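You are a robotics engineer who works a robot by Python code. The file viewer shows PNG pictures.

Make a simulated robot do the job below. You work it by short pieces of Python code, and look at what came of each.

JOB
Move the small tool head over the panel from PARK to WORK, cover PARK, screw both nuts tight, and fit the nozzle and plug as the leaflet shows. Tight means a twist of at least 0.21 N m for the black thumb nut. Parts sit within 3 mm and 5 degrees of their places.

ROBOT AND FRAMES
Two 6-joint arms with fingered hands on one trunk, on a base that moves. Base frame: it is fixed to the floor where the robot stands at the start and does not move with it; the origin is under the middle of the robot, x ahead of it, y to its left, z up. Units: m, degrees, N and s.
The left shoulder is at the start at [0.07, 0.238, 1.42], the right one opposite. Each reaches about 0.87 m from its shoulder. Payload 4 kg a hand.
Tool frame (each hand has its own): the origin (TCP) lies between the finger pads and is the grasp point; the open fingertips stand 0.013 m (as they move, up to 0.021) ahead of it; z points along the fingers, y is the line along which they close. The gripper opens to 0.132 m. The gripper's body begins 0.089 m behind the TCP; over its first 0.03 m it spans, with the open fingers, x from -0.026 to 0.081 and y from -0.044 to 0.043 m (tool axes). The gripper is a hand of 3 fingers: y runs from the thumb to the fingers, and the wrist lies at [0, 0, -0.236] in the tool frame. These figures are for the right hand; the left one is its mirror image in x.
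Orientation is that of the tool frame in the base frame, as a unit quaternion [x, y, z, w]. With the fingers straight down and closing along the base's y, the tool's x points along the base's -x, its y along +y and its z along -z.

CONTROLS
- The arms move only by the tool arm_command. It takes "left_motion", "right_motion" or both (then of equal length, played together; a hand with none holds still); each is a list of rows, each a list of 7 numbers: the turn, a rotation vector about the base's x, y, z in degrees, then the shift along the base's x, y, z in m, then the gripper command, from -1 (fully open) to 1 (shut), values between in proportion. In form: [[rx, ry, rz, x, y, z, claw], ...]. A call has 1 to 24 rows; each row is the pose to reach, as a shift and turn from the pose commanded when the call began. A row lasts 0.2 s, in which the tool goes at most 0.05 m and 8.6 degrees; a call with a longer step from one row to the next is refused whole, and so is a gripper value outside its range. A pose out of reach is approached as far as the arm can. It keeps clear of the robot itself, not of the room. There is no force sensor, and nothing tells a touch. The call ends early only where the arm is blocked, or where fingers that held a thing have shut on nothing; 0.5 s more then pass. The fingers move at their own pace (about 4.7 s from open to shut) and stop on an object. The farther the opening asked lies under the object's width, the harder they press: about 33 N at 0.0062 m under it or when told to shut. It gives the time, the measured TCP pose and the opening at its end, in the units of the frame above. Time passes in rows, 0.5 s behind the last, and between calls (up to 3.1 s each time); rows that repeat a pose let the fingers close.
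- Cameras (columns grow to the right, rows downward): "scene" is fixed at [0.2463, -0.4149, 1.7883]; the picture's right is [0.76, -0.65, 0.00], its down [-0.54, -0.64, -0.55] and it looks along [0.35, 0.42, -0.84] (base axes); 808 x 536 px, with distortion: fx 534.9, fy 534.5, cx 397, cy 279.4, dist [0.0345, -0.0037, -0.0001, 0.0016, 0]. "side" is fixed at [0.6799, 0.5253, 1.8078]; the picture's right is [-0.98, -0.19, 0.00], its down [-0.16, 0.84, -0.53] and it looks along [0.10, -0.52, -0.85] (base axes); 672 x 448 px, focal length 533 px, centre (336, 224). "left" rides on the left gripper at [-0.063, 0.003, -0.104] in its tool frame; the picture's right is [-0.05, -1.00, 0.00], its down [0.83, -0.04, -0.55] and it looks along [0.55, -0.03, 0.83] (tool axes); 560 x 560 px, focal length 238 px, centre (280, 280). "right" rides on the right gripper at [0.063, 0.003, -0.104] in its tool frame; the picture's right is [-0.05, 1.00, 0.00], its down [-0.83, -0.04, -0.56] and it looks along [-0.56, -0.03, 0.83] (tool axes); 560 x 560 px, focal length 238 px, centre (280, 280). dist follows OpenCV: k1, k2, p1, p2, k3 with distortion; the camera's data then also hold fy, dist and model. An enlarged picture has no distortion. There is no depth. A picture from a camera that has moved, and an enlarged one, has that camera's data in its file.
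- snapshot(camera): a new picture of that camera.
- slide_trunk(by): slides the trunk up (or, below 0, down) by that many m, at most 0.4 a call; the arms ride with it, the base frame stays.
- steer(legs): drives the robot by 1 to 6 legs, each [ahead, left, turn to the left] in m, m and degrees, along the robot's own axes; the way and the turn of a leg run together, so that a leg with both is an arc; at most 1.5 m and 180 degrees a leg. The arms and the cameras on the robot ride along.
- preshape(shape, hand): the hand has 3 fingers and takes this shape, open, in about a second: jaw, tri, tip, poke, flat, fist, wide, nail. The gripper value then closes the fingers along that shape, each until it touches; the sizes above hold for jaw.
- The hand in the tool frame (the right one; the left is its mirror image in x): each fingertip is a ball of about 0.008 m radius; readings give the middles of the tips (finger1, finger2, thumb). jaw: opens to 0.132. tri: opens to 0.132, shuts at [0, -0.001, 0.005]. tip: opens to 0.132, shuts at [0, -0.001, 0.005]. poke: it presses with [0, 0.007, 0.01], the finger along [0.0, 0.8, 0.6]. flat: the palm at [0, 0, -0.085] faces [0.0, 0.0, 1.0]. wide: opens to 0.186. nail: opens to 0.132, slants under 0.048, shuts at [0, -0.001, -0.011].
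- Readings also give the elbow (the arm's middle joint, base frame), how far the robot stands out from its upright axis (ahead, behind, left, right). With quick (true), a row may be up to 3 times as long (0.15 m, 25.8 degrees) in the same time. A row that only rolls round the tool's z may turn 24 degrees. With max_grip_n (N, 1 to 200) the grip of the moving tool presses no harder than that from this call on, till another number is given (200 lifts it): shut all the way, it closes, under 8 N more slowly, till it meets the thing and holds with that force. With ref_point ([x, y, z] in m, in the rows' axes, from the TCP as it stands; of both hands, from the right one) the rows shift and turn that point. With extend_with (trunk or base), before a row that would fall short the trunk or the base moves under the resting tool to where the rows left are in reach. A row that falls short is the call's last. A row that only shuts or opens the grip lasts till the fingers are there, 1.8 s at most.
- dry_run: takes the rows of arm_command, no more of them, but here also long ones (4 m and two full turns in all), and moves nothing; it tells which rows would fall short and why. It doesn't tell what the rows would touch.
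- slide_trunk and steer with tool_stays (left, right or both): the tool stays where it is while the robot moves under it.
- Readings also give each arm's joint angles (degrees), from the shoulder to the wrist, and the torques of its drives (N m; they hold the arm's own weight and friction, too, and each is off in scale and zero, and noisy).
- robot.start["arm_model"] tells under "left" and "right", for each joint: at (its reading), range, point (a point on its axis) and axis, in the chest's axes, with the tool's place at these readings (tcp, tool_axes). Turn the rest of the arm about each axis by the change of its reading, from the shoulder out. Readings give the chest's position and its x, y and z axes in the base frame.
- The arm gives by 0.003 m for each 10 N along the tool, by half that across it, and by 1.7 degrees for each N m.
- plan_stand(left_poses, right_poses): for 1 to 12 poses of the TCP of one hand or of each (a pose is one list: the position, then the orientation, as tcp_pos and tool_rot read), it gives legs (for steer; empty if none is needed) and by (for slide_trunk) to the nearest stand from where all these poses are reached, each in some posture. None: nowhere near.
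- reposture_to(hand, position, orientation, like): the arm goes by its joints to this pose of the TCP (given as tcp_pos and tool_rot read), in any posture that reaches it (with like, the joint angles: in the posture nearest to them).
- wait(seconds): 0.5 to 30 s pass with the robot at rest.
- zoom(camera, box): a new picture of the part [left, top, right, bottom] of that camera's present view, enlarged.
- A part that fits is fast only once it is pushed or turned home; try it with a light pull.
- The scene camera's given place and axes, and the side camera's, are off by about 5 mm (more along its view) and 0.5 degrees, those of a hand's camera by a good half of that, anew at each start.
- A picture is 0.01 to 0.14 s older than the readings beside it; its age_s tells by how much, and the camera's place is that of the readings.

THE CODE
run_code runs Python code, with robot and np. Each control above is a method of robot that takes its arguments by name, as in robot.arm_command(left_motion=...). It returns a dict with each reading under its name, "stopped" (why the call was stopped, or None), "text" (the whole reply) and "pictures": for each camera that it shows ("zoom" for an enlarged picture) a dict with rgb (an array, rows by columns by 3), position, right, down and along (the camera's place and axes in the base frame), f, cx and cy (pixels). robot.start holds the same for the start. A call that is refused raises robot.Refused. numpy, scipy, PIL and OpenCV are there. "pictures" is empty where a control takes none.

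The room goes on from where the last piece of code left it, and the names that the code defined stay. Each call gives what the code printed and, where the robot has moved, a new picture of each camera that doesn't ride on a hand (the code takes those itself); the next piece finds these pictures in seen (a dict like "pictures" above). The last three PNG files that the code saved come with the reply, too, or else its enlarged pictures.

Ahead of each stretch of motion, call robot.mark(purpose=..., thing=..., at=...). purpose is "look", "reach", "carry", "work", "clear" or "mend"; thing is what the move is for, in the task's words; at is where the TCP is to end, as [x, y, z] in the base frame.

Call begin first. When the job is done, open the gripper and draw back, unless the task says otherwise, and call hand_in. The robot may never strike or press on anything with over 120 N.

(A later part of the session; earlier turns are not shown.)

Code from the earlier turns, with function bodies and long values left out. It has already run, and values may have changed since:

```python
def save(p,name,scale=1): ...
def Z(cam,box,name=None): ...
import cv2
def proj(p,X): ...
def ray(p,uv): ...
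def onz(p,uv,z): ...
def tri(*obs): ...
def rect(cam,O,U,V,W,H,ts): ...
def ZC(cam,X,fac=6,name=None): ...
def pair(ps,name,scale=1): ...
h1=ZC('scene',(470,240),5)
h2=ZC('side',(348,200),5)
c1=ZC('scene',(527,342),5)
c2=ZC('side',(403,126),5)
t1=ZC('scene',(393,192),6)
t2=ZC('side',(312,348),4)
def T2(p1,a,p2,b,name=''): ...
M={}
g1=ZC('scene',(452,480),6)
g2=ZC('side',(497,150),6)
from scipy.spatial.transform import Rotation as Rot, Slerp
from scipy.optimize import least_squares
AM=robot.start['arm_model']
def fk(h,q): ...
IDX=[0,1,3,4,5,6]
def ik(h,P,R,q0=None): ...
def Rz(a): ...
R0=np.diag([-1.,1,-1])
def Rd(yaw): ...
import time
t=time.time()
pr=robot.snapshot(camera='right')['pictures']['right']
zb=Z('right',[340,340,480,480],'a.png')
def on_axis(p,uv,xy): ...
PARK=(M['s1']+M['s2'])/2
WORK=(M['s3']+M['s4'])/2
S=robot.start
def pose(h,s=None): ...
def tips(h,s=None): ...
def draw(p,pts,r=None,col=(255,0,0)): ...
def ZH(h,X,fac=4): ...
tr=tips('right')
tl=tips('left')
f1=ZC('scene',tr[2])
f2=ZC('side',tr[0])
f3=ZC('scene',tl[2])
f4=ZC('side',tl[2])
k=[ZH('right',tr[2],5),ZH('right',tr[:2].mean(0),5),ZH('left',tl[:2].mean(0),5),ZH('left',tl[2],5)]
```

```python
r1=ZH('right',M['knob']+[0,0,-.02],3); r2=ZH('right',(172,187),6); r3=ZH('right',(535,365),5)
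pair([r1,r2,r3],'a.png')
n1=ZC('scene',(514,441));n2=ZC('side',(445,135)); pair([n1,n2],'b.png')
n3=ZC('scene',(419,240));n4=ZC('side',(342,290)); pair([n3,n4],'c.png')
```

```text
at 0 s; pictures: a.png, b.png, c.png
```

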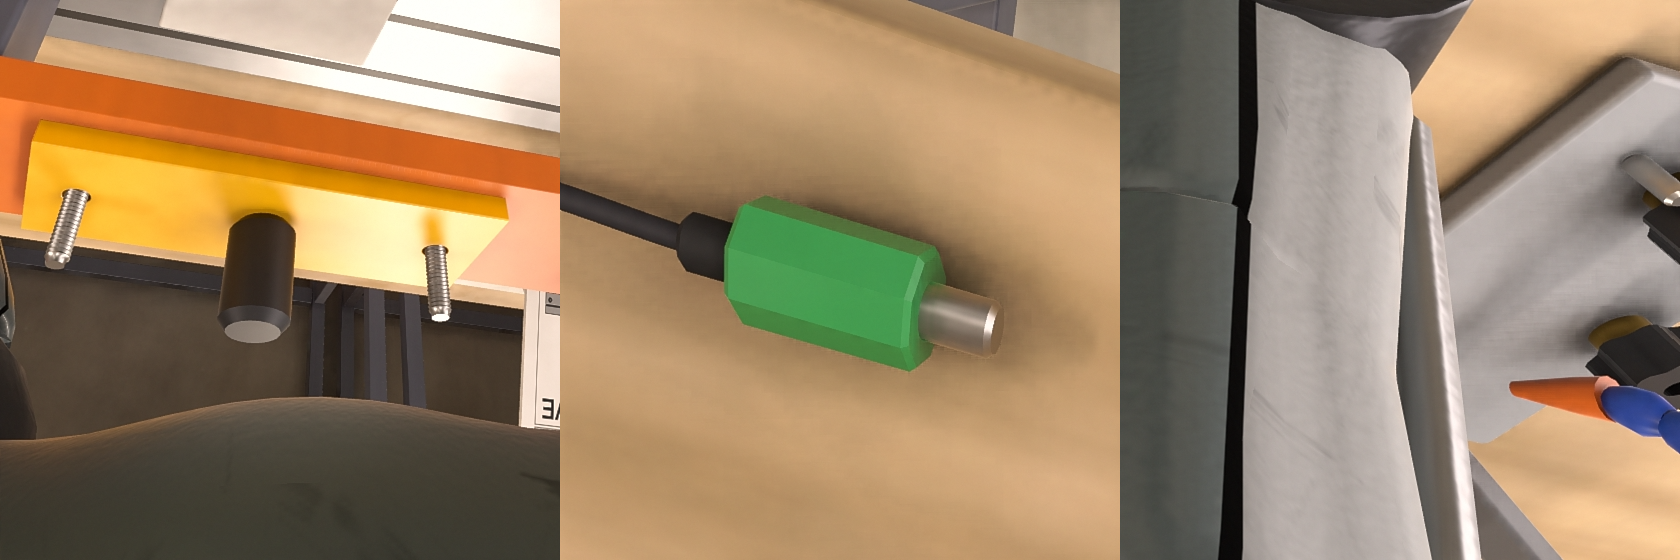

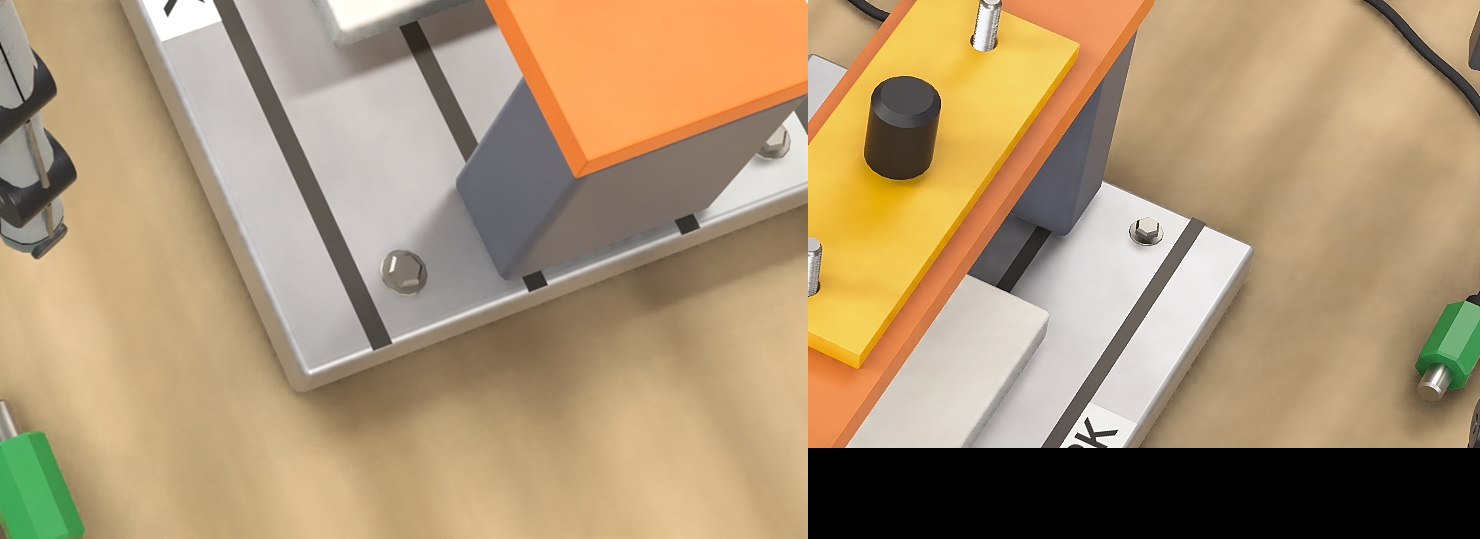

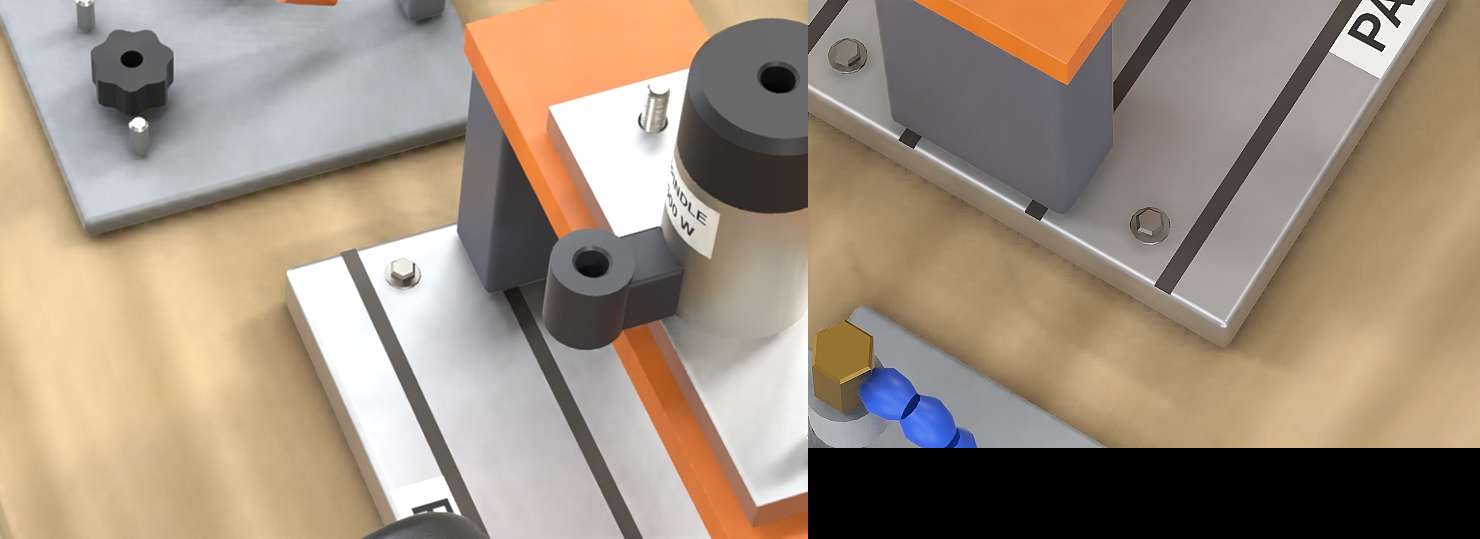

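```python
OBS=[]  # cam,pic,uv,point(name or xyz),sigma px
def ob(cam,p,uv,pt,s=1.2,dx=0): OBS.append((cam,{k:v for k,v in p.items() if k!='rgb'},np.array([uv[0]-dx,uv[1]],float),pt,s))
def ob2(p1,a,p2,b,n,s=1.2): ob('scene',p1,a,n,s);ob('side',p2,b,n,s,808)
ob2(h1,(460.5,108.5),h2,(1157,60),'htop0');ob2(h1,(306,263),h2,(1276.5,229.5),'hsock0')
ob2(h1,(361,120),h2,(1061,312),'s1');ob2(h1,(507,385),h2,(1242,66),'s2')
ob2(c1,(331,68),c2,(1076,287),'s3');ob2(c1,(516,405),c2,(1226.5,81),'s4')
ob2(c1,(426,213),c2,(1156,164),'knob0')
ob2(c1,(221,84),c2,(1117,377),'cc1',2);ob2(c1,(376,36),c2,(988,320),'cc2',2);ob2(c1,(606,449),c2,(1177,67),'cc3',2);ob2(c1,(442,504),c2,(1300,119),'cc4',2)
ob2(t1,(288,347),t2,(1251,258),'nutA');ob2(t1,(508,46),t2,(1063,73),'noz0');ob2(t1,(492,288),t2,(1087,183),'noztip0',2)
ob2(t1,(240.5,286),t2,(1215.5,343),'pin1');ob2(t1,(294.5,411),t2,(1291,221),'pin2')
ob2(n1,(406,268),n2,(1148,226),'bolt1');ob2(n3,(403,267),n4,(1150,220),'bolt2')
ob2(n1,(383,346),n2,(1198,221),'slot1');ob2(n3,(348,251),n4,(1163,289),'slot2')
ob2(g1,(365,172),g2,(1118,301),'plugtip0',3)
ob2(n3,(465,25),n4,(1068,69),'beamc',2)
ob('right',r1,(56,263),'s4');ob('right',r1,(441,317),'s3');ob('right',r1,(253,331),'knob0');ob('right',r1,(31,141),'cc4',2);ob('right',r1,(509,219),'cc1',2)
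ob('right',r2,(997,329),'plugtip0',3,560);ob('right',r3,(1512,387),'noztip0',3,1120);ob('right',k[0],(367/.8,311/.8),'bolt1',2)
ob('scene',f1,(369,268),tr[2],4);ob('side',f2,(1097,199),tr[1],4,808);ob('side',f2,(1171,211),tr[0],4,808);ob('scene',f3,(361,243),tl[2],4)
for cam,p,uv,X in [('right',k[0],(197,227),tr[2]),('right',k[1],(671-448,139),tr[0]),('right',k[1],(622-448,300),tr[1]),('left',k[2],(1093-896,140),tl[0]),('left',k[2],(1144-896,300),tl[1]),('left',k[3],(1583-1344,229),tl[2])]:
    ob(cam,p,np.array(uv)/.8,X,7)
CAMS=['scene','side','left','right'];CE={c:np.zeros(6) for c in CAMS};PT={}
def cor(cam,p,e=None):
    e=CE[cam] if e is None else e
    B=np.stack([p['right'],p['down'],p['along']],1);q=dict(p)
    q['position']=p['position']+B@e[:3];B2=B@Rot.from_rotvec(e[3:]).as_matrix()
    q['right'],q['down'],q['along']=B2.T;return q
EXTRA=[]
def BA(verbose=True):
    names=sorted({o[3] for o in OBS if isinstance(o[3],str)})
    for n in names:
        if n not in PT: PT[n]=tri(*[(cor(o[0],o[1]),o[2]) for o in OBS if isinstance(o[3],str) and o[3]==n])[0]
    key=lambda o:(o[0],)+tuple(np.round(o[1]['position'],4))
    ks=sorted({key(o) for o in OBS if o[0] in('left','right') and isinstance(o[3],str)})
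    n0=24+3*len(names)
    def f(x,rep=False):
        ce={c:x[6*i:6*i+6] for i,c in enumerate(CAMS)};pt={n:x[24+3*i:27+3*i] for i,n in enumerate(names)};pe={kk:x[n0+6*i:n0+6*i+6] for i,kk in enumerate(ks)}
        r=[];cache={}
        for o in OBS:
            c,p,uv,n,s=o;named=isinstance(n,str);kk=key(o)+(named,)
            if kk not in cache: cache[kk]=cor(c,p,ce[c]+(pe[key(o)] if named and key(o) in pe else 0))
            q=dict(cache[kk],f=p['f'],cx=p['cx'],cy=p['cy'])
            d=(proj(q,pt[n] if named else n)-uv)/s;r+=list(d)
            if rep and abs(d).max()>1.8: print('res',c,n,d*s)
        for c in CAMS:
            m=1 if c in('scene','side') else .6
            r+=list(ce[c]/(m*np.array([.004,.004,.007,.007,.007,.007])))
        for kk in ks: r+=list(pe[kk]/np.array([.0004]*3+[.002]*3))
        st=np.array([pt[n] for n in['s1','s2','s3','s4']])
        r+=list((st[:,2]-st[:,2].mean())/.0002)+[(pt['bolt1'][2]-pt['bolt2'][2])/.0002,(pt['slot1'][2]-pt['slot2'][2])/.0002]
        r+=list(((st[0]-st[1])-(st[2]-st[3]))[:2]/.0002)
        d=(st[0]-st[3])[:2];d/=np.linalg.norm(d);nn=np.array([d[1],-d[0]]);r+=[(st[1]-st[0])[:2]@nn/.0002,(st[2]-st[0])[:2]@nn/.0002]
        for g in EXTRA: r+=list(g(pt))
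        return np.array(r)
    x0=np.r_[np.concatenate([CE[c] for c in CAMS]),np.concatenate([PT[n] for n in names]),np.zeros(6*len(ks))]
    s=least_squares(f,x0,x_scale=.001,loss='soft_l1',f_scale=2,max_nfev=30);f(s.x,verbose)
    sd=np.sqrt(np.diag(np.linalg.inv(s.jac.T@s.jac)))
    for i,c in enumerate(CAMS):
        CE[c]=s.x[6*i:6*i+6]
        if verbose: print(c,CE[c][:3]*1000,np.degrees(CE[c][3:]))
    for i,n in enumerate(names):
        PT[n]=s.x[24+3*i:27+3*i]
        if verbose: print(n,PT[n],np.round(sd[24+3*i:27+3*i]*1000,1))
BA()
```

```text
scene [0.6269 0.403  9.5602] [-0.2152  0.6048 -0.193 ]
side [ 0.145  -0.8357  0.3249] [-0.2267 -0.4183  0.0343]
left [-0.9615 -0.366   1.5764] [ 0.0221 -0.0127 -0.0719]
right [3.7735 0.0953 0.7751] [ 0.1275 -0.0462 -0.0059]
beamc [0.7805 0.0979 0.9557] [1.5 1.3 1.5]
bolt1 [ 0.5905 -0.3406  0.8466] [1.  1.  1.5]
bolt2 [0.7555 0.0931 0.8466] [1.5 1.2 1.5]
cc1 [ 0.6914 -0.16    0.9649] [1.2 0.8 1.2]
cc2 [ 0.7477 -0.1812  0.9643] [1.4 1.  1.5]
cc3 [ 0.6884 -0.3361  0.9648] [1.3 1.1 1.6]
cc4 [ 0.6328 -0.3148  0.9653] [1.1 0.9 1.2]
hsock0 [ 0.7194 -0.0238  0.9971] [1.2 0.9 1.1]
htop0 [ 0.7681 -0.042   1.0633] [1.3 1.  1.1]
knob0 [ 0.69   -0.2475  0.9972] [1.1 0.8 1.1]
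noz0 [0.8224 0.2039 0.9743] [1.7 1.6 1.4]
noztip0 [0.8209 0.2062 0.8469] [1.9 1.7 1.8]
nutA [0.7384 0.2288 0.8538] [1.6 1.6 1.7]
pin1 [0.7469 0.2684 0.8482] [1.7 1.8 1.8]
pin2 [0.7235 0.2066 0.8482] [1.6 1.5 1.7]
plugtip0 [ 0.4757 -0.2901  0.8327] [0.9 1.  2.1]
s1 [0.7911 0.0189 0.9857] [1.4 1.1 1.1]
s2 [ 0.7443 -0.1047  0.9857] [1.2 0.8 1.1]
s3 [ 0.7136 -0.1861  0.9858] [1.1 0.8 1.1]
s4 [ 0.6668 -0.3098  0.9858] [1.1 0.9 1.1]
slot1 [ 0.5708 -0.3513  0.8419] [1.  1.1 1.6]
slot2 [0.7473 0.1142 0.8419] [1.5 1.3 1.6]
at 0 s; pictures: none, as the robot has not moved
```

```python
def frame():
    global PARK,WORK,u,v,YAW
    PARK=(PT['s1']+PT['s2'])/2; WORK=(PT['s3']+PT['s4'])/2
    v=PT['s1']-PT['s4'];v[2]=0;v/=np.linalg.norm(v);u=np.array([v[1],-v[0],0]);YAW=np.degrees(np.arctan2(u[1],u[0]))
frame();ez=np.array([0,0,1.])
print(PARK,WORK,YAW,np.linalg.norm(PARK-WORK),'bit',on_axis(cor('right',zb),(211,178),PARK))
nutB=onz(cor('side',t2),(1078-808,277),PT['nutA'][2]);print(nutB)
def at(P,z): return np.array([P[0],P[1],z])
def toch(st,P,R):
    Rb=Rz(st[2]);return Rb.T@(P-np.array([st[0],st[1],st[3]]))-[.004,0,0],Rb.T@R
def chk(h,st,P,R,q0=None):
    p,r=toch(st,P,R);q,e=ik(h,p,r,q0);return q,e
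def margin(h,st,P,R,q0=None):
    q,e=chk(h,st,P,R,q0)
    return min((q[1]+23)*2,115-abs(q[5]),(q[3]-15)/3)-e*2000
from scipy.optimize import minimize
HP=[at(PARK,1.045),at(PARK,1.175),at(WORK,1.175),at(WORK,1.045),at((PARK+WORK)/2,1.175)]
for hd in [-20,-10,0,8]:
    x0=(PARK-Rz(hd)@[.63,-.09,0])[:2]
    s=minimize(lambda x:-min(margin('right',[x[0],x[1],hd,1.487],P,Rd(YAW)) for P in HP),x0,method='Nelder-Mead',options=dict(maxfev=45,initial_simplex=[x0,x0+[.02,0],x0+[0,.03]]))
    print('R',hd,s.x,-s.fun,[chk('right',[*s.x,hd,1.487],P,Rd(YAW))[0][[1,3,5]].round() for P in HP])
LP=[at(PT['nutA'],.85),at(nutB,.85),at(PT['s3'],.98),at(PT['s4'],.98),at(PT['s4'],1.03),at(PT['s3'],1.03),at(PARK,1.03),at(WORK-.052*u,1.06)]
for hd in [-35,-20,-5]:
    x0=np.r_[(PT['s4']-Rz(hd)@[.53,.1,0])[:2],1.42]
    s=minimize(lambda x:-min(margin('left',[x[0],x[1],hd,x[2]],P,Rd(YAW)) for P in LP),x0,method='Nelder-Mead',options=dict(maxfev=60,initial_simplex=[x0,x0+[.02,0,0],x0+[0,.03,0],x0+[0,0,.03]]))
    print('L',hd,s.x,-s.fun,[round(margin('left',[s.x[0],s.x[1],hd,s.x[2]],P,Rd(YAW))) for P in LP])
```

```text
[ 0.7677 -0.0429  0.9857] [ 0.6902 -0.2479  0.9858] -20.726923201731395 0.21923714621117513 bit [ 0.7674 -0.0421  0.8697]
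[0.8137 0.2523 0.8538]
R -20 [0.1959 0.3093] 4.517841102979539 [array([-10.,  29., -85.]), array([ -11.,   50., -108.]), array([  12.,   50., -108.]), array([ 11.,  29., -85.]), array([   1.,   55., -110.])]
R -10 [0.154  0.3103] 4.602339284402694 [array([  0.,  30., -86.]), array([   0.,   51., -108.]), array([  24.,   50., -107.]), array([ 21.,  29., -85.]), array([  12.,   56., -110.])]
R 0 [0.111  0.2976] 4.948979453763645 [array([ 10.,  30., -86.]), array([  11.,   51., -108.]), array([  35.,   51., -107.]), array([ 30.,  31., -85.]), array([  23.,   56., -110.])]
R 8 [0.0804 0.2856] 5.539705103004137 [array([ 18.,  32., -87.]), array([  20.,   52., -108.]), array([  44.,   52., -106.]), array([ 38.,  32., -85.]), array([  33.,   57., -109.])]
L -35 [ 0.1568 -0.0278  1.4874] 5.47472732654547 [17, 6, 19, 9, 5, 10, 9, 6]
L -20 [ 0.1832 -0.2201  1.447 ] -35.537423806624446 [12, -36, 7, -19, -35, -13, 3, -34]
L -5 [ 0.2594 -0.3717  1.4341] -90.7556902020802 [-3, -91, 2, -57, -81, -45, 2, -58]
at 0 s; pictures: none, as the robot has not moved
```

```python
for hd in [-10,-5,0,5]:
  for yy in [-.05,-.08,-.12]:
    for xx in [.635,.65]:
        x0=(PARK-Rz(hd)@[xx,yy,0])[:2]
        print(hd,xx,yy,x0,[round(margin('right',[*x0,hd,1.49],P,Rd(YAW)),1) for P in HP])
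for st in [[.157,-.028,-35,1.49],[.17,.03,-40,1.49],[.19,.08,-45,1.49]]:
    print(st,[round(margin('left',st,P,Rd(YAW))) for P in LP+[at(WORK,1.08),at(PARK,1.08),at(PT['noz0'],1.06)]],toch(st,WORK,np.eye(3))[0])
```

```text
-10 0.635 -0.05 [0.1511 0.1166] [np.float64(4.6), np.float64(5.5), np.float64(-51.3), np.float64(13.3), np.float64(-15.1)]
-10 0.65 -0.05 [0.1363 0.1192] [np.float64(-8.9), np.float64(7.7), np.float64(-32.2), np.float64(15.3), np.float64(0.8)]
-10 0.635 -0.08 [0.1563 0.1462] [np.float64(7.2), np.float64(5.4), np.float64(-46.7), np.float64(13.7), np.float64(-21.7)]
-10 0.65 -0.08 [0.1415 0.1488] [np.float64(2.0), np.float64(8.8), np.float64(-27.9), np.float64(15.0), np.float64(-0.0)]
-10 0.635 -0.12 [0.1632 0.1856] [np.float64(9.3), np.float64(3.2), np.float64(-35.9), np.float64(14.9), np.float64(-25.8)]
-10 0.65 -0.12 [0.1485 0.1882] [np.float64(5.8), np.float64(6.4), np.float64(-17.5), np.float64(14.2), np.float64(-3.6)]
-5 0.635 -0.05 [0.1395 0.0623] [np.float64(4.6), np.float64(5.5), np.float64(-71.9), np.float64(10.8), np.float64(-27.0)]
-5 0.65 -0.05 [0.1246 0.0636] [np.float64(-8.9), np.float64(7.7), np.float64(-56.0), np.float64(12.7), np.float64(-6.4)]
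-5 0.635 -0.08 [0.1421 0.0922] [np.float64(7.2), np.float64(5.4), np.float64(-66.9), np.float64(11.2), np.float64(-33.9)]
-5 0.65 -0.08 [0.1272 0.0935] [np.float64(2.0), np.float64(8.8), np.float64(-51.7), np.float64(13.1), np.float64(-13.1)]
-5 0.635 -0.12 [0.1456 0.132 ] [np.float64(9.3), np.float64(3.2), np.float64(-55.5), np.float64(12.3), np.float64(-38.5)]
-5 0.65 -0.12 [0.1307 0.1333] [np.float64(5.8), np.float64(6.4), np.float64(-41.3), np.float64(14.2), np.float64(-17.5)]
0 0.635 -0.05 [0.1327 0.0071] [np.float64(4.6), np.float64(5.5), np.float64(-88.5), np.float64(8.7), np.float64(-37.2)]
0 0.65 -0.05 [0.1177 0.0071] [np.float64(-8.9), np.float64(7.7), np.float64(-75.5), np.float64(10.3), np.float64(-18.3)]
0 0.635 -0.08 [0.1327 0.0371] [np.float64(7.2), np.float64(5.4), np.float64(-82.9), np.float64(9.0), np.float64(-44.6)]
0 0.65 -0.08 [0.1177 0.0371] [np.float64(2.0), np.float64(8.8), np.float64(-71.0), np.float64(10.7), np.float64(-25.4)]
0 0.635 -0.12 [0.1327 0.0771] [np.float64(9.3), np.float64(3.2), np.float64(-70.1), np.float64(10.1), np.float64(-49.9)]
0 0.65 -0.12 [0.1177 0.0771] [np.float64(5.8), np.float64(6.4), np.float64(-60.1), np.float64(11.7), np.float64(-30.3)]
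5 0.635 -0.05 [ 0.1308 -0.0484] [np.float64(4.6), np.float64(5.5), np.float64(-102.1), np.float64(6.9), np.float64(-45.7)]
5 0.65 -0.05 [ 0.1159 -0.0497] [np.float64(-8.9), np.float64(7.7), np.float64(-91.2), np.float64(8.3), np.float64(-28.6)]
5 0.635 -0.08 [ 0.1282 -0.0185] [np.float64(7.2), np.float64(5.4), np.float64(-95.5), np.float64(7.2), np.float64(-53.7)]
5 0.65 -0.08 [ 0.1132 -0.0198] [np.float64(2.0), np.float64(8.8), np.float64(-86.6), np.float64(8.6), np.float64(-36.3)]
5 0.635 -0.12 [0.1247 0.0213] [np.float64(9.3), np.float64(3.2), np.float64(-80.7), np.float64(8.2), np.float64(-59.8)]
5 0.65 -0.12 [0.1098 0.02  ] [np.float64(5.8), np.float64(6.4), np.float64(-74.3), np.float64(9.6), np.float64(-41.8)]
[0.157, -0.028, -35, 1.49] [17, 6, 19, 9, 6, 10, 9, 6, 6, 1, 23] [ 0.5589  0.1256 -0.5042]
[0.17, 0.03, -40, 1.49] [19, 12, 18, 7, 8, 11, 9, 6, 8, 1, 25] [ 0.5731  0.1214 -0.5042]
[0.19, 0.08, -45, 1.49] [22, 16, 17, 4, 10, 12, 8, 6, 9, -1, 28] [ 0.5816  0.1218 -0.5042]
at 0 s; pictures: none, as the robot has not moved
```

```python
GR={'left':-1.,'right':-1.}
def gv(w): return float(np.clip(1-2*w/.132,-1,1))
def yawof(R): return np.degrees(np.arctan2(-R[0,1],R[1,1]))
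def rep(h):
    P,R=pose(h);print(h,P,'yaw %.2f'%yawof(R),'zax',R[:,2],'w',S[h+'_gripper_width'],'q',S[h+'_joint angles'],'tq',S[h+'_joint torques'],'stop',S['stopped'])
def upd(r):
    global S;S=r;return r
def mkrows(P0,Rs,wps,vmax=.035,wmax=7.,blend=.02,minrows=2):
    Ps=[P0]+[np.array(w[0],float) for w in wps];RR=[Rs]
    for w in wps: RR.append(RR[-1] if w[1] is None else w[1])
    rots=Rot.from_matrix(np.array(RR));T=[0]
    for i,w in enumerate(wps):
        vm=w[2] if len(w)>2 else vmax
        T.append(T[-1]+max(np.linalg.norm(Ps[i+1]-Ps[i])/vm,np.degrees((rots[i+1]*rots[i].inv()).magnitude())/wmax,1e-3))
    n=max(int(np.ceil(T[-1]+1.5)),minrows);sl=Slerp(T,rots);Ps=np.array(Ps);out=[]
    for t in np.linspace(0,T[-1]+1.5,n+1)[1:]:
        ts=np.clip(t-np.linspace(0,1.5,9),0,T[-1])
        out.append((np.array([np.interp(ts,T,Ps[:,j]).mean() for j in range(3)]),sl(ts).mean().as_matrix()))
    return out
def torows(P0,Rs,seq,g):
    return [[*map(float,np.degrees(Rot.from_matrix(R@Rs.T).as_rotvec())),*map(float,P-P0),float(g if np.isscalar(g) else g[i])] for i,(P,R) in enumerate(seq)]
def go(h,wps,w=None,dry=False,vmax=.035,wmax=7.,**kw):
    P0,Rs=pose(h);seq=mkrows(P0,Rs,wps,vmax,wmax);g=GR[h] if w is None else gv(w)
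    if dry:
        st=max(1,int(np.ceil(len(seq)/23)));print(len(seq),robot.dry_run(**{h+'_motion':torows(P0,Rs,seq[::st]+seq[-1:],g)})['text'][-600:]);return
    GR[h]=g;nc=int(np.ceil(len(seq)/24));m=int(np.ceil(len(seq)/nc))
    for i in range(0,len(seq),m):
        ch=seq[i:i+m];upd(robot.arm_command(**{h+'_motion':torows(P0,Rs,ch,g)},**kw));P0,Rs=ch[-1]
        if S['stopped']: break
    rep(h)
def rel(h,d,n=2,rot=(0,0,0),w=None,**kw):
    if w is not None: GR[h]=gv(w)
    upd(robot.arm_command(**{h+'_motion':[[*map(float,np.array(rot)*(i+1)/n),*map(float,np.array(d)*(i+1)/n),GR[h]] for i in range(n)]},**kw));rep(h)
def grip(h,w,n=1,**kw): rel(h,(0,0,0),n,w=w,**kw);print(S[h+'_fingertips'])
def leg(x,y,hd):
    x0,y0,h0=S['robot x, y, heading'];th=np.radians(hd-h0);d=(Rz(h0).T@[x-x0,y-y0,0])[:2]
    if abs(th)>1e-6: d=np.linalg.solve(np.array([[np.sin(th),-(1-np.cos(th))],[1-np.cos(th),np.sin(th)]])/th,d)
    return [float(d[0]),float(d[1]),float(hd-h0)]
def mark(p,t,a): robot.mark(purpose=p,thing=t,at=[float(x) for x in a])
mark('reach','cover',at(WORK,.989))
upd(robot.slide_trunk(by=.07));rep('left');print(S['chest position'])
st=[.16,.05,-40]
Pl=Rz(st[2]).T@(at(WORK,1.06)-[st[0],st[1],0])
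go('left',[(Pl,Rd(YAW-st[2]))],w=.055)
print(leg(*st));upd(robot.steer(legs=[leg(*st)]));print(S['text'])
```

```text
left [0.5373 0.2987 1.0554] yaw -0.00 zax [-0.004  0.    -1.   ] w 0.1322 q [24.4, 9.3, 0.0, 85.6, 9.0, -110.0, 89.3] tq [10.1, 2.68, -0.1, 4.52, -0.06, -0.08, 0.0] stop None
[0.0039, 0.0009, 1.4885]
left [0.596  0.1118 1.0624] yaw 19.23 zax [ 0.0023 -0.0016 -1.    ] w 0.0541 q [37.0, -15.0, 0.0, 64.8, -12.1, -102.1, 115.9] tq [11.29, -4.78, 0.1, 4.32, -0.1, -0.08, -0.04] stop None
[0.13559354456122016, 0.10430868031254342, -40.0]
clock: 6.9
left_tcp_pos: [0.6869, -0.2513, 1.0617]
left_tool_rot: [0.181, 0.983, -0.002, 0.0]
left_gripper_width: 0.0541
left_shape: jaw
left_fingertips: [[-0.0121, 0.0355, 0.0049], [0.0126, 0.0351, 0.0048], [0.0003, -0.0365, 0.0057]]
left_joint angles: [37.0, -15.1, 0.0, 64.8, -12.2, -102.1, 115.9]
left_joint torques: [11.32, -4.45, 0.14, 4.51, -0.13, -0.1, -0.09]
left_elbow: [0.4737, -0.0143, 1.2583]
right_tcp_pos: [0.3925, -0.417, 1.0568]
right_tool_rot: [0.344, 0.939, 0.001, -0.001]
right_gripper_width: 0.1322
right_shape: jaw
right_fingertips: [[0.0121, 0.0741, 0.0047], [-0.0125, 0.0741, 0.0044], [0.0004, -0.0755, 0.0044]]
right_joint angles: [14.2, -6.2, 0.0, 101.0, -6.6, -115.0, -91.3]
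right_joint torques: [9.7, -1.64, 0.01, 6.01, -0.05, -0.04, -0.05]
right_elbow: [0.1634, -0.2209, 1.1895]
trunk travel left (down, up): [-0.935, 0.005]
robot x, y, heading: [0.1591, 0.051, -40.2]
stands out: [0.681, 0.257, 0.304, 0.299]
chest position: [0.1636, 0.0461, 1.4884]
chest axes: [[0.7634, -0.646, -0.0035], [0.646, 0.7634, 0.0003], [0.0025, -0.0024, 1.0]]
at 7 s; pictures: scene, side
```

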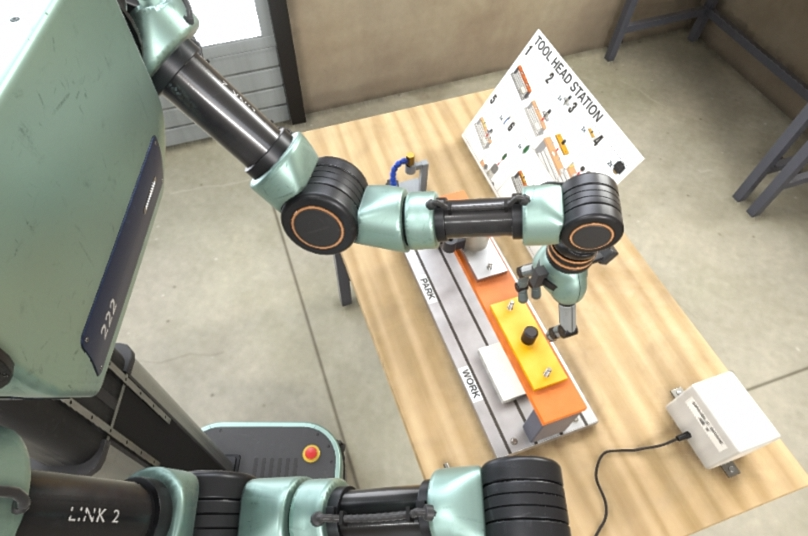

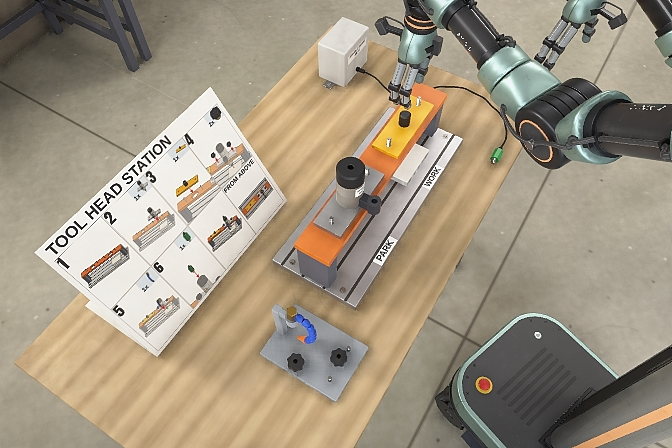

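```python
def D(cam,p,pts,r=None): return draw(cor(cam,p),pts,r)
pl=robot.snapshot(camera='left')['pictures']['left']
l1=ZH('left',PT['knob0'],2.4)
allp=np.array([PT[n] for n in['s1','s2','s3','s4','knob0','bolt1','plugtip0']])
save(D('left',l1,allp),'a.png',2)
tl=tips('left')
f1=ZC('scene',tl.mean(0));f2=ZC('side',tl.mean(0))
pair([D('scene',f1,tl,.008),D('side',f2,tl,.008)],'b.png');save(D('left',pl,tl,.008),'c.png',1.5)
```

```text
at 7 s; pictures: a.png, b.png, c.png
```

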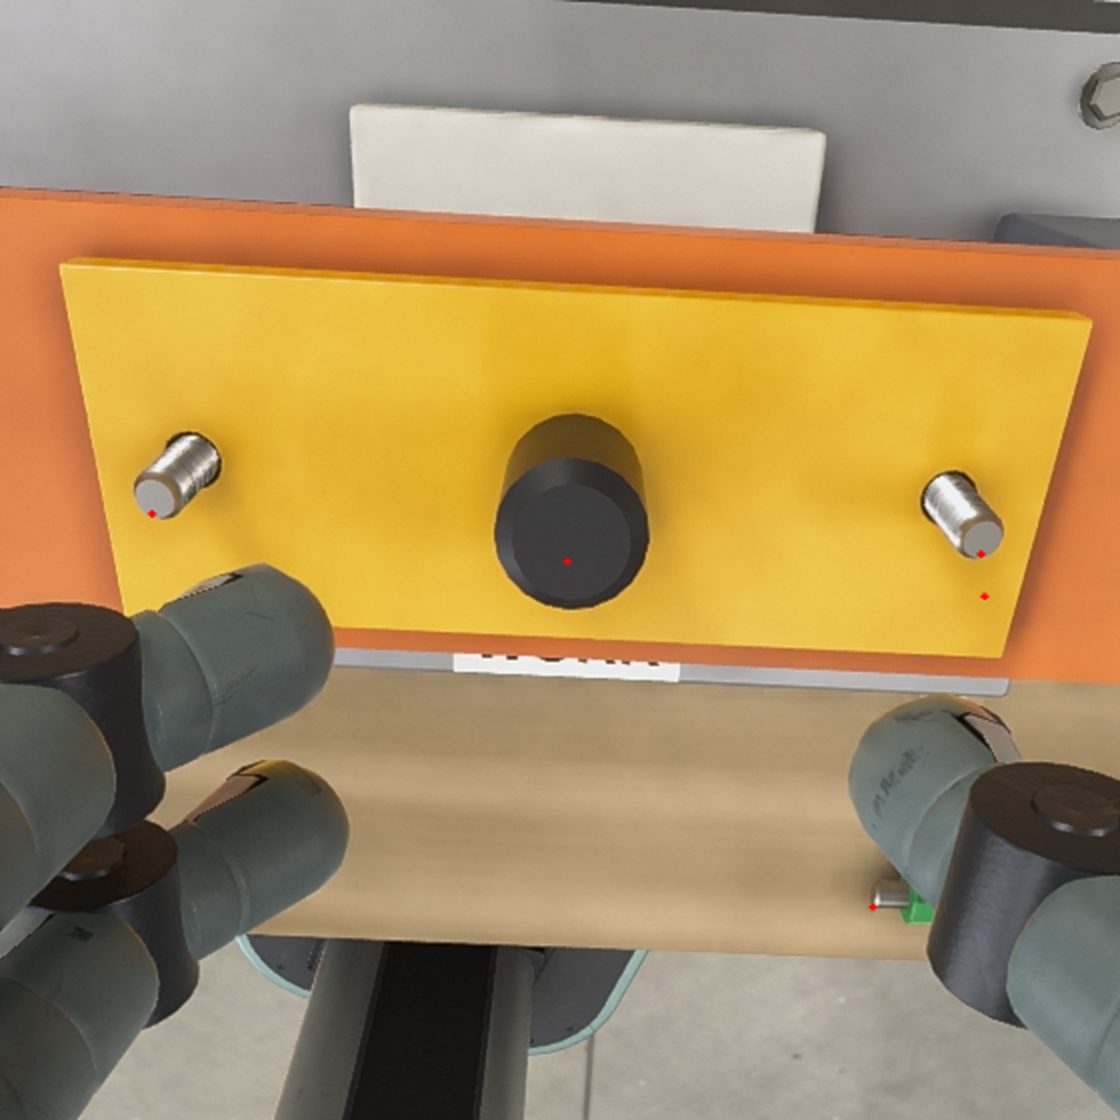

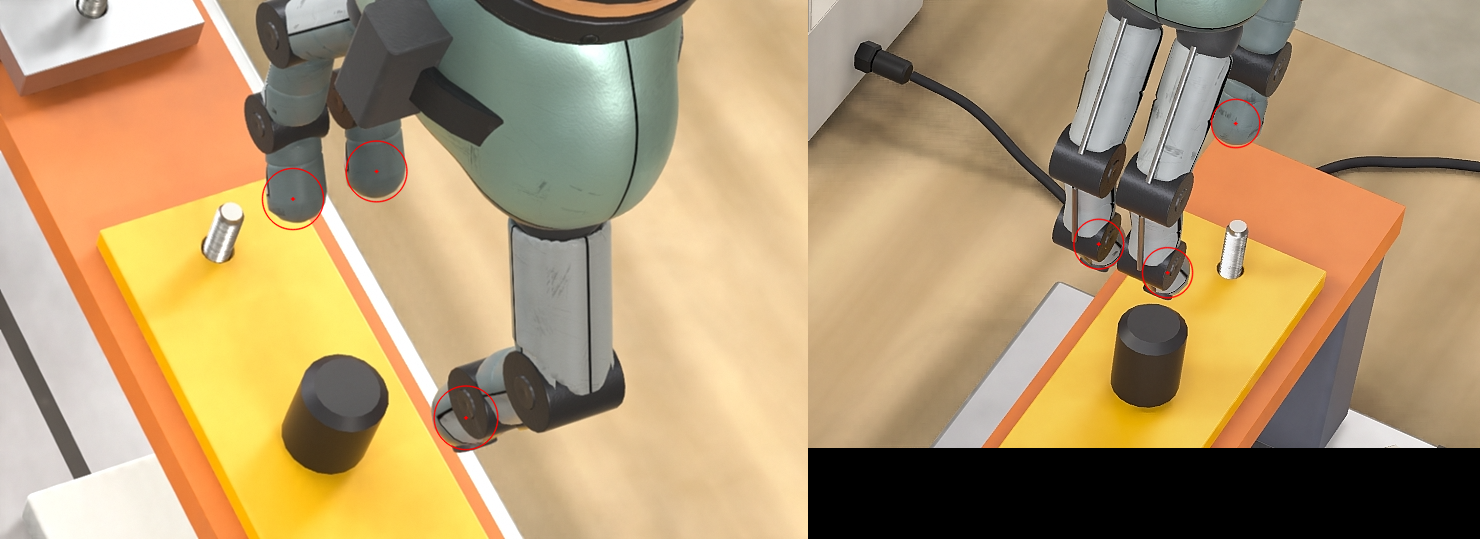

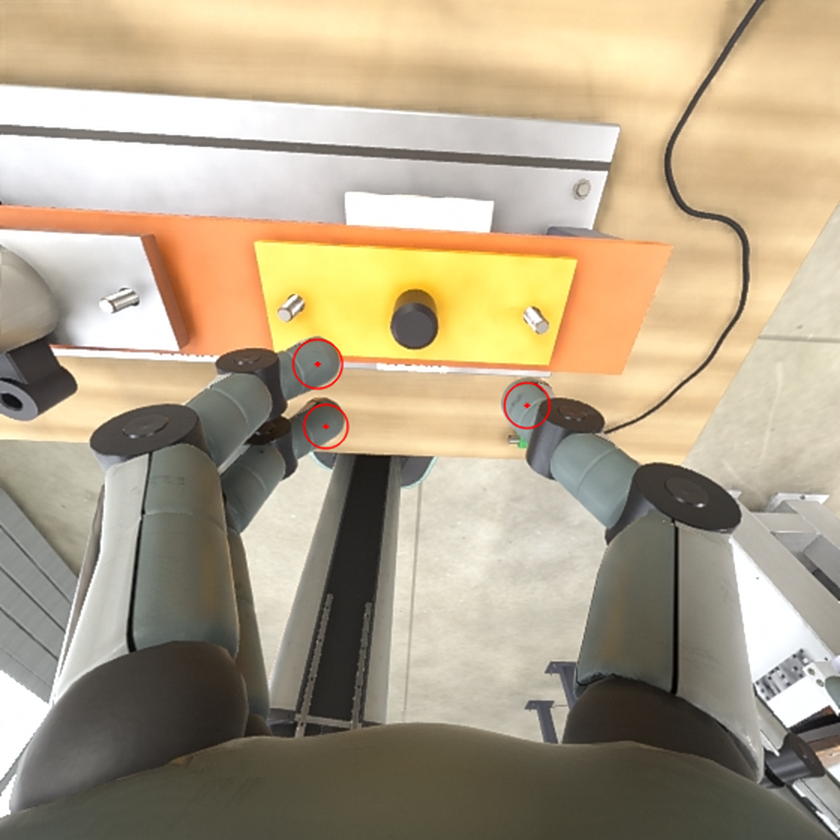

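```python
for uv,n in [((154,497),'s3'),((985,537),'s4'),((572,541),'knob0'),((60,265),'cc2'),((1093,322),'cc3'),((1002,657),'cc4')]: ob('left',l1,np.array(uv)/2,n,.8 if n[0]!='c' else 1.2)
ob('left',l1,np.array((874,894))/2,'plugtip0',1.5);ob('left',pl,np.array((106,304))/1.5,'s2',.8);ob('left',pl,np.array((10,401))/1.5,'hsock0',1)
ob('scene',f1,(294,194),tl[1],2.5);ob('scene',f1,(376,168),tl[0],2.5);ob('side',f2,(1236,121),tl[2],2.5,808)
for uv,X in [((256,641),tl[0]),((282,828),tl[1]),((922,777),tl[2])]: ob('left',l1,np.array(uv)/2,X,3)
BA();frame()
def tool(h,X): P,R=pose(h);return (X-P)@R
def onplane(p,uv,X0,n):
    o,d=ray(p,uv);return o+d*((X0-o)@n)/(d@n)
P,R=pose('left');q=cor('left',pl)
for nm,uv,xx in [('thumb PIP',(686,493),-.011),('thumb DIP',(572,413),-.01),('f PIP',(146,428),-.023),('f DIP',(246,361),-.022)]:
    print(nm,tool('left',onplane(q,np.array(uv)/1.5,P+R[:,0]*xx,R[:,0])))
q=cor('scene',f1)
for nm,uv,xx in [('thumb PIP',(523,392),.011),('thumb DIP',(469,398),.01),('f PIP',(270,37),.023),('f DIP',(256,123),.022)]:
    print(nm,tool('left',onplane(q,np.array(uv),P+R[:,0]*xx,R[:,0])))
```

```text
res left [ 0.6876 -0.214   1.0568] [1.1007 7.8793]
scene [0.3676 1.0847 8.9802] [-0.2107  0.6287 -0.1736]
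side [-0.6724 -0.5911 -0.2652] [-0.2369 -0.3974  0.052 ]
left [-0.7053  0.0586  1.7713] [-0.195  -0.0354 -0.0929]
right [3.6604 0.1944 1.0111] [ 0.2336 -0.0357  0.0519]
beamc [0.781  0.0979 0.9546] [1.  1.  1.2]
bolt1 [ 0.5905 -0.3412  0.8452] [0.6 0.7 1.1]
bolt2 [0.756  0.0931 0.8453] [0.9 0.9 1.1]
cc1 [ 0.6916 -0.1604  0.9638] [0.7 0.6 0.9]
cc2 [ 0.7474 -0.1814  0.9638] [0.6 0.6 1. ]
cc3 [ 0.6884 -0.3365  0.9636] [0.6 0.6 1. ]
cc4 [ 0.633  -0.3154  0.9642] [0.6 0.5 0.8]
hsock0 [ 0.7197 -0.024   0.9959] [0.6 0.6 0.8]
htop0 [ 0.7686 -0.0422  1.0623] [0.7 0.6 0.8]
knob0 [ 0.6904 -0.2482  0.996 ] [0.4 0.4 0.6]
noz0 [0.8231 0.2041 0.9732] [1.1 1.1 1.1]
noztip0 [0.8215 0.2064 0.8455] [1.3 1.3 1.5]
nutA [0.7389 0.2291 0.8524] [1.1 1.2 1.4]
pin1 [0.7474 0.2687 0.8468] [1.1 1.3 1.5]
pin2 [0.724  0.2069 0.8468] [1.  1.1 1.4]
plugtip0 [ 0.4756 -0.2907  0.8308] [0.7 0.8 1.6]
s1 [0.7917 0.0189 0.9847] [0.7 0.7 0.6]
s2 [ 0.7449 -0.1049  0.9846] [0.5 0.5 0.6]
s3 [ 0.7138 -0.1865  0.9848] [0.4 0.4 0.6]
s4 [ 0.6669 -0.3104  0.9848] [0.5 0.4 0.6]
slot1 [ 0.5707 -0.3519  0.8405] [0.7 0.8 1.1]
slot2 [0.7478 0.1143 0.8405] [0.9 1.  1.1]
thumb PIP [-0.011  -0.0547 -0.0484]
thumb DIP [-0.01   -0.0419 -0.0168]
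f PIP [-0.023   0.0515 -0.0499]
f DIP [-0.022   0.0466 -0.0184]
thumb PIP [ 0.011  -0.0563 -0.0487]
thumb DIP [ 0.01   -0.0429 -0.0207]
f PIP [ 0.023   0.0517 -0.0514]
f DIP [ 0.022   0.0469 -0.018 ]
at 7 s; pictures: none, as the robot has not moved
```

```python
G=at(PT['knob0']-.0012*v,.985)
mark('reach','cover',G)
go('left',[(at(G,1.02),Rd(YAW),.025),(G,None,.018)],w=.042)
grip('left',0,1,max_grip_n=20)
l2=ZH('left',PT['knob0']-[0,0,.015],1.6);save(D('left',l2,[PT['s3'],PT['s4'],PT['knob0']]),'a.png',2)
```

```text
left [ 0.6892 -0.2488  0.9842] yaw -20.87 zax [-0.0007 -0.0039 -1.    ] w 0.0418 q [37.2, -13.0, 0.0, 51.0, -10.2, -88.6, 117.5] tq [11.61, -3.34, -0.03, 4.7, -0.02, -0.04, -0.05] stop None
left [ 0.6892 -0.2483  0.9854] yaw -20.87 zax [-0.0007 -0.0039 -1.    ] w 0.0158 q [37.0, -13.0, 0.0, 51.4, -10.2, -88.7, 117.4] tq [12.19, -3.1, -0.12, 4.75, -0.11, -0.07, -0.04] stop None
[[-0.0124, 0.014, 0.0058], [0.0123, 0.0143, 0.0042], [0.0002, -0.0183, 0.004]]
at 11 s; pictures: scene, side, a.png
```

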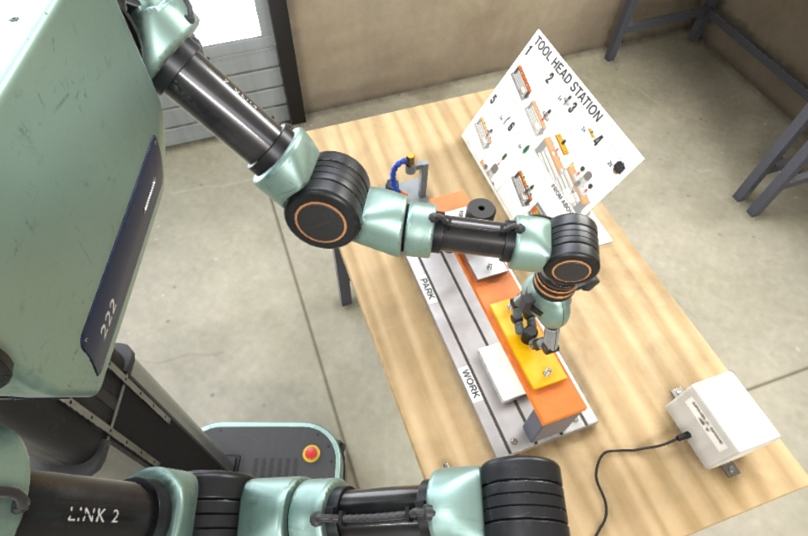

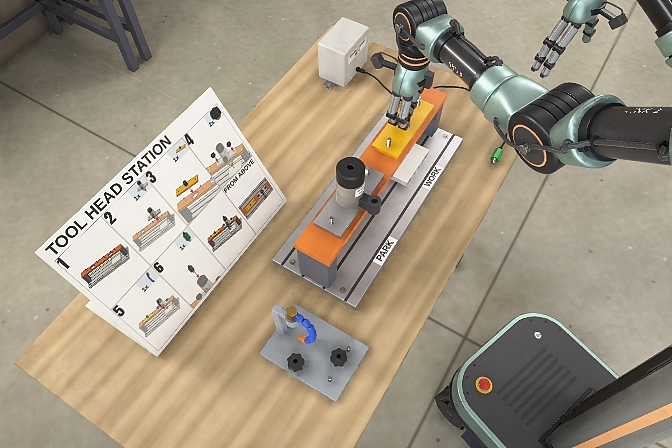

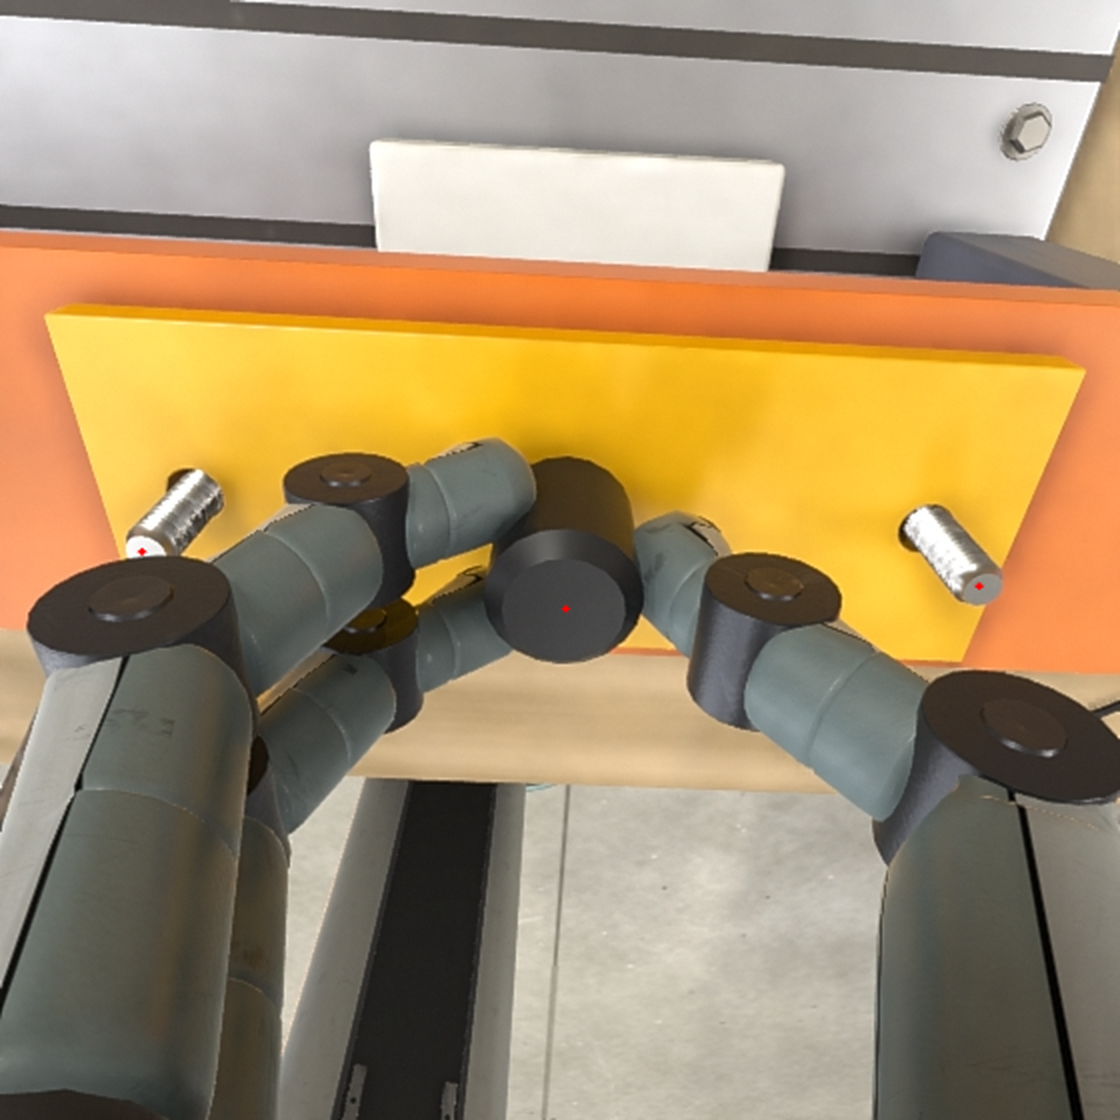

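```python
ob('left',l2,np.array((981,588))/2,'s4',.8);ob('left',l2,np.array((143,551))/2,'s3',1.2)
P,R=pose('left');q=cor('left',l2)
for nm,uv,xx in [('thumb PIP',(1025,728),-.011),('thumb DIP',(773,583),-.01),('f PIP',(130,597),-.023),('f DIP',(345,475),-.022)]:
    print(nm,tool('left',onplane(q,np.array(uv)/2,P+R[:,0]*xx,R[:,0])))
covT=np.array([tool('left',PT[n]) for n in['cc1','cc2','cc3','cc4','knob0']])
mark('carry','cover',at(G,1.112))
go('left',[(at(P,1.02),None,.008),(at(P,1.112),None,.03)])
P,R=pose('left');W=P+covT@R.T
l3=ZH('left',W[4]-[0,0,.015],1.6);save(D('left',l3,W),'a.png',2)
```

```text
thumb PIP [-0.011 -0.047 -0.044]
thumb DIP [-0.01   -0.0272 -0.0156]
f PIP [-0.023   0.0412 -0.0447]
f DIP [-0.022   0.0292 -0.0139]
left [ 0.6901 -0.2483  1.1136] yaw -20.87 zax [-0.0007 -0.0039 -1.    ] w 0.0157 q [39.3, -15.6, 0.0, 70.4, -12.7, -109.9, 114.9] tq [13.25, -3.69, 0.0, 4.57, 0.03, 0.02, -0.01] stop None
at 13 s; pictures: scene, side, a.png
```

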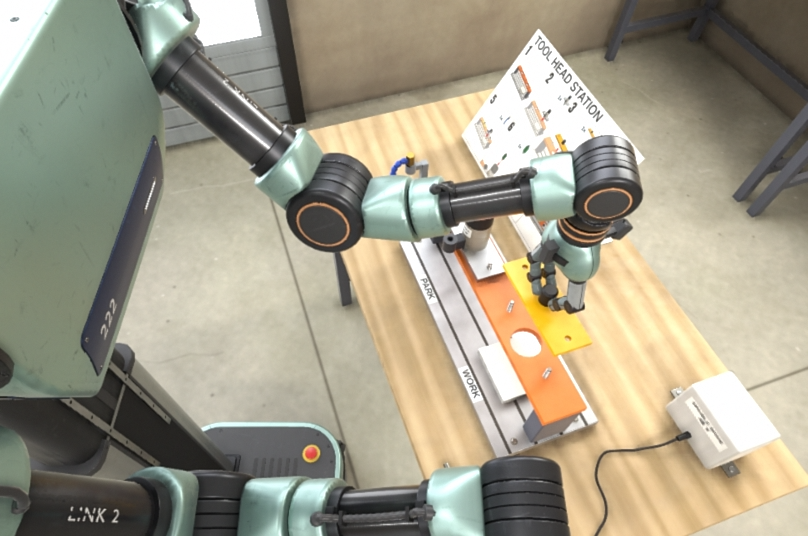

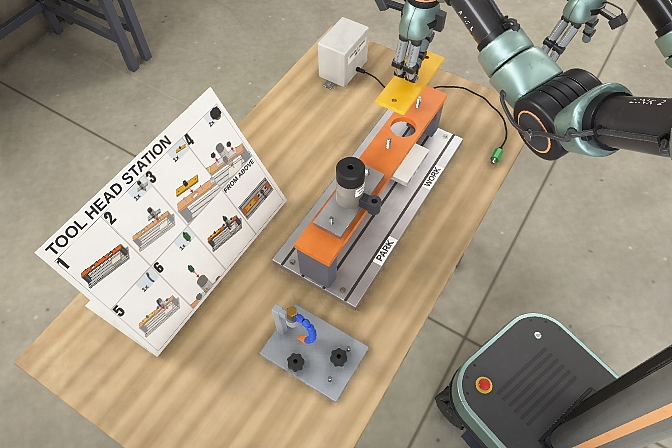

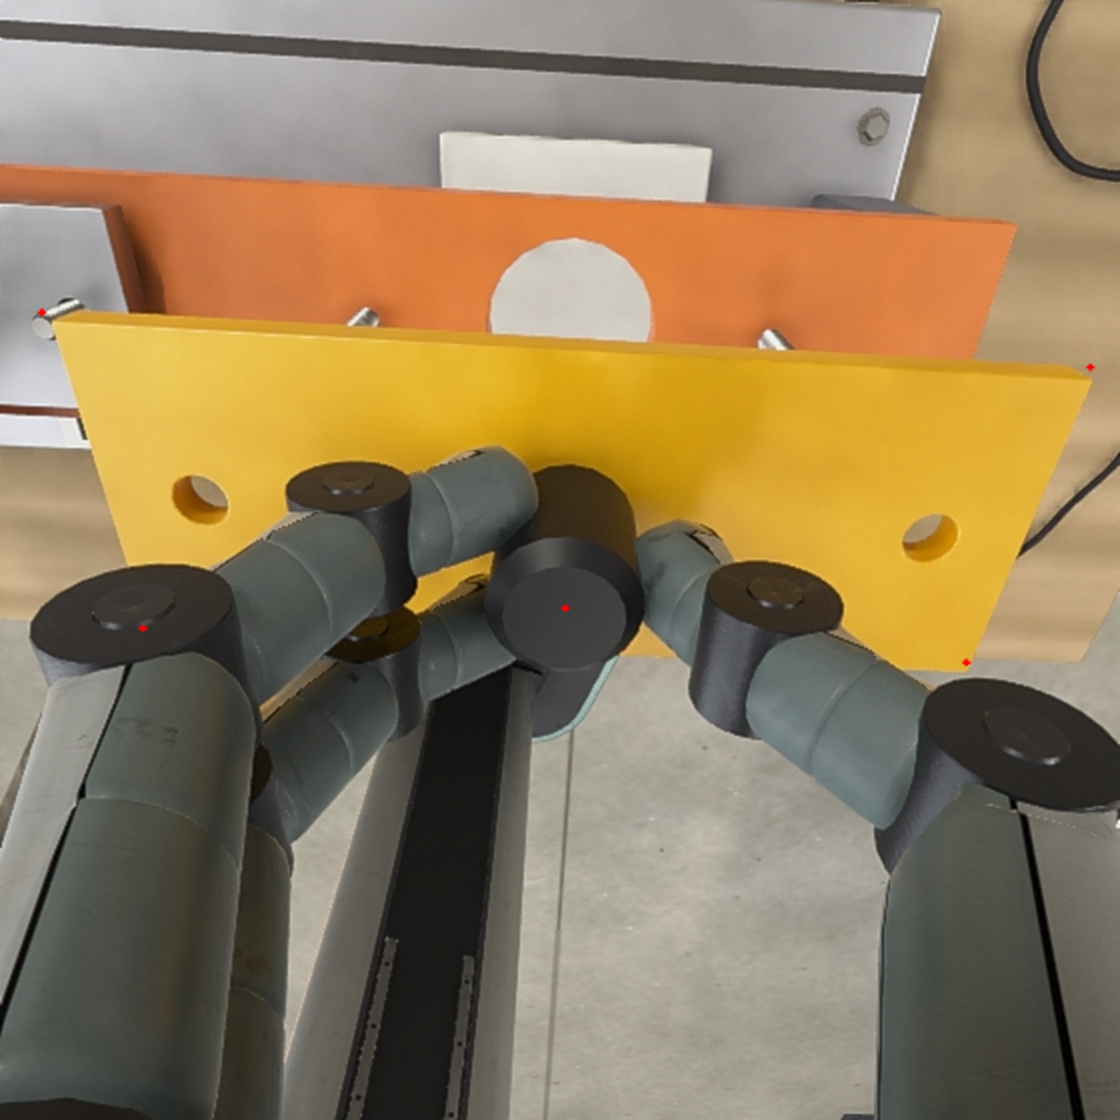

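```python
r=robot.snapshot(camera='left');print(r['text'][:300],r.keys())
P,R=pose('left')
for p in [l3,r['pictures']['left']]: print((p['position']-P)@R,p['along']@R,p['right']@R)
print(l2['position'],l2['along'],l2['cx'],l2['cy'],l3['position'],l3['along'],l3['cx'],l3['cy'])
e1=ZC('scene',W[:4].mean(0),5);e2=ZC('side',W[:4].mean(0),5);pair([D('scene',e1,W),D('side',e2,W)],'a.png')
def circ(C,r,n=40,ax=None):
    a=np.linspace(0,2*np.pi,n,endpoint=False);return C+r*(np.outer(np.cos(a),u)+np.outer(np.sin(a),v))
h3=ZC('scene',at(PARK,1.02));h4=ZC('side',at(PARK,1.02))
c=np.r_[circ(at(PT['htop0'],1.058),.027),circ(at(PARK,.968),.026)]
pair([D('scene',h3,c),D('side',h4,c)],'b.png')
```

```text
taken dict_keys(['stopped', 'text', 'taken', 'pictures'])
[-0.0624  0.002  -0.1042] [ 0.5533 -0.0267  0.8326] [-0.051  -0.9986  0.0019]
[-0.0624  0.002  -0.1042] [ 0.5533 -0.0267  0.8326] [-0.051  -0.9986  0.0019]
[ 0.75   -0.2683  1.0899] [-0.5264  0.1684 -0.8334] 283.0 303.7 [ 0.7492 -0.2683  1.2178] [-0.5271  0.1688 -0.8329] 284.5 307.8
at 13 s; pictures: a.png, b.png
```

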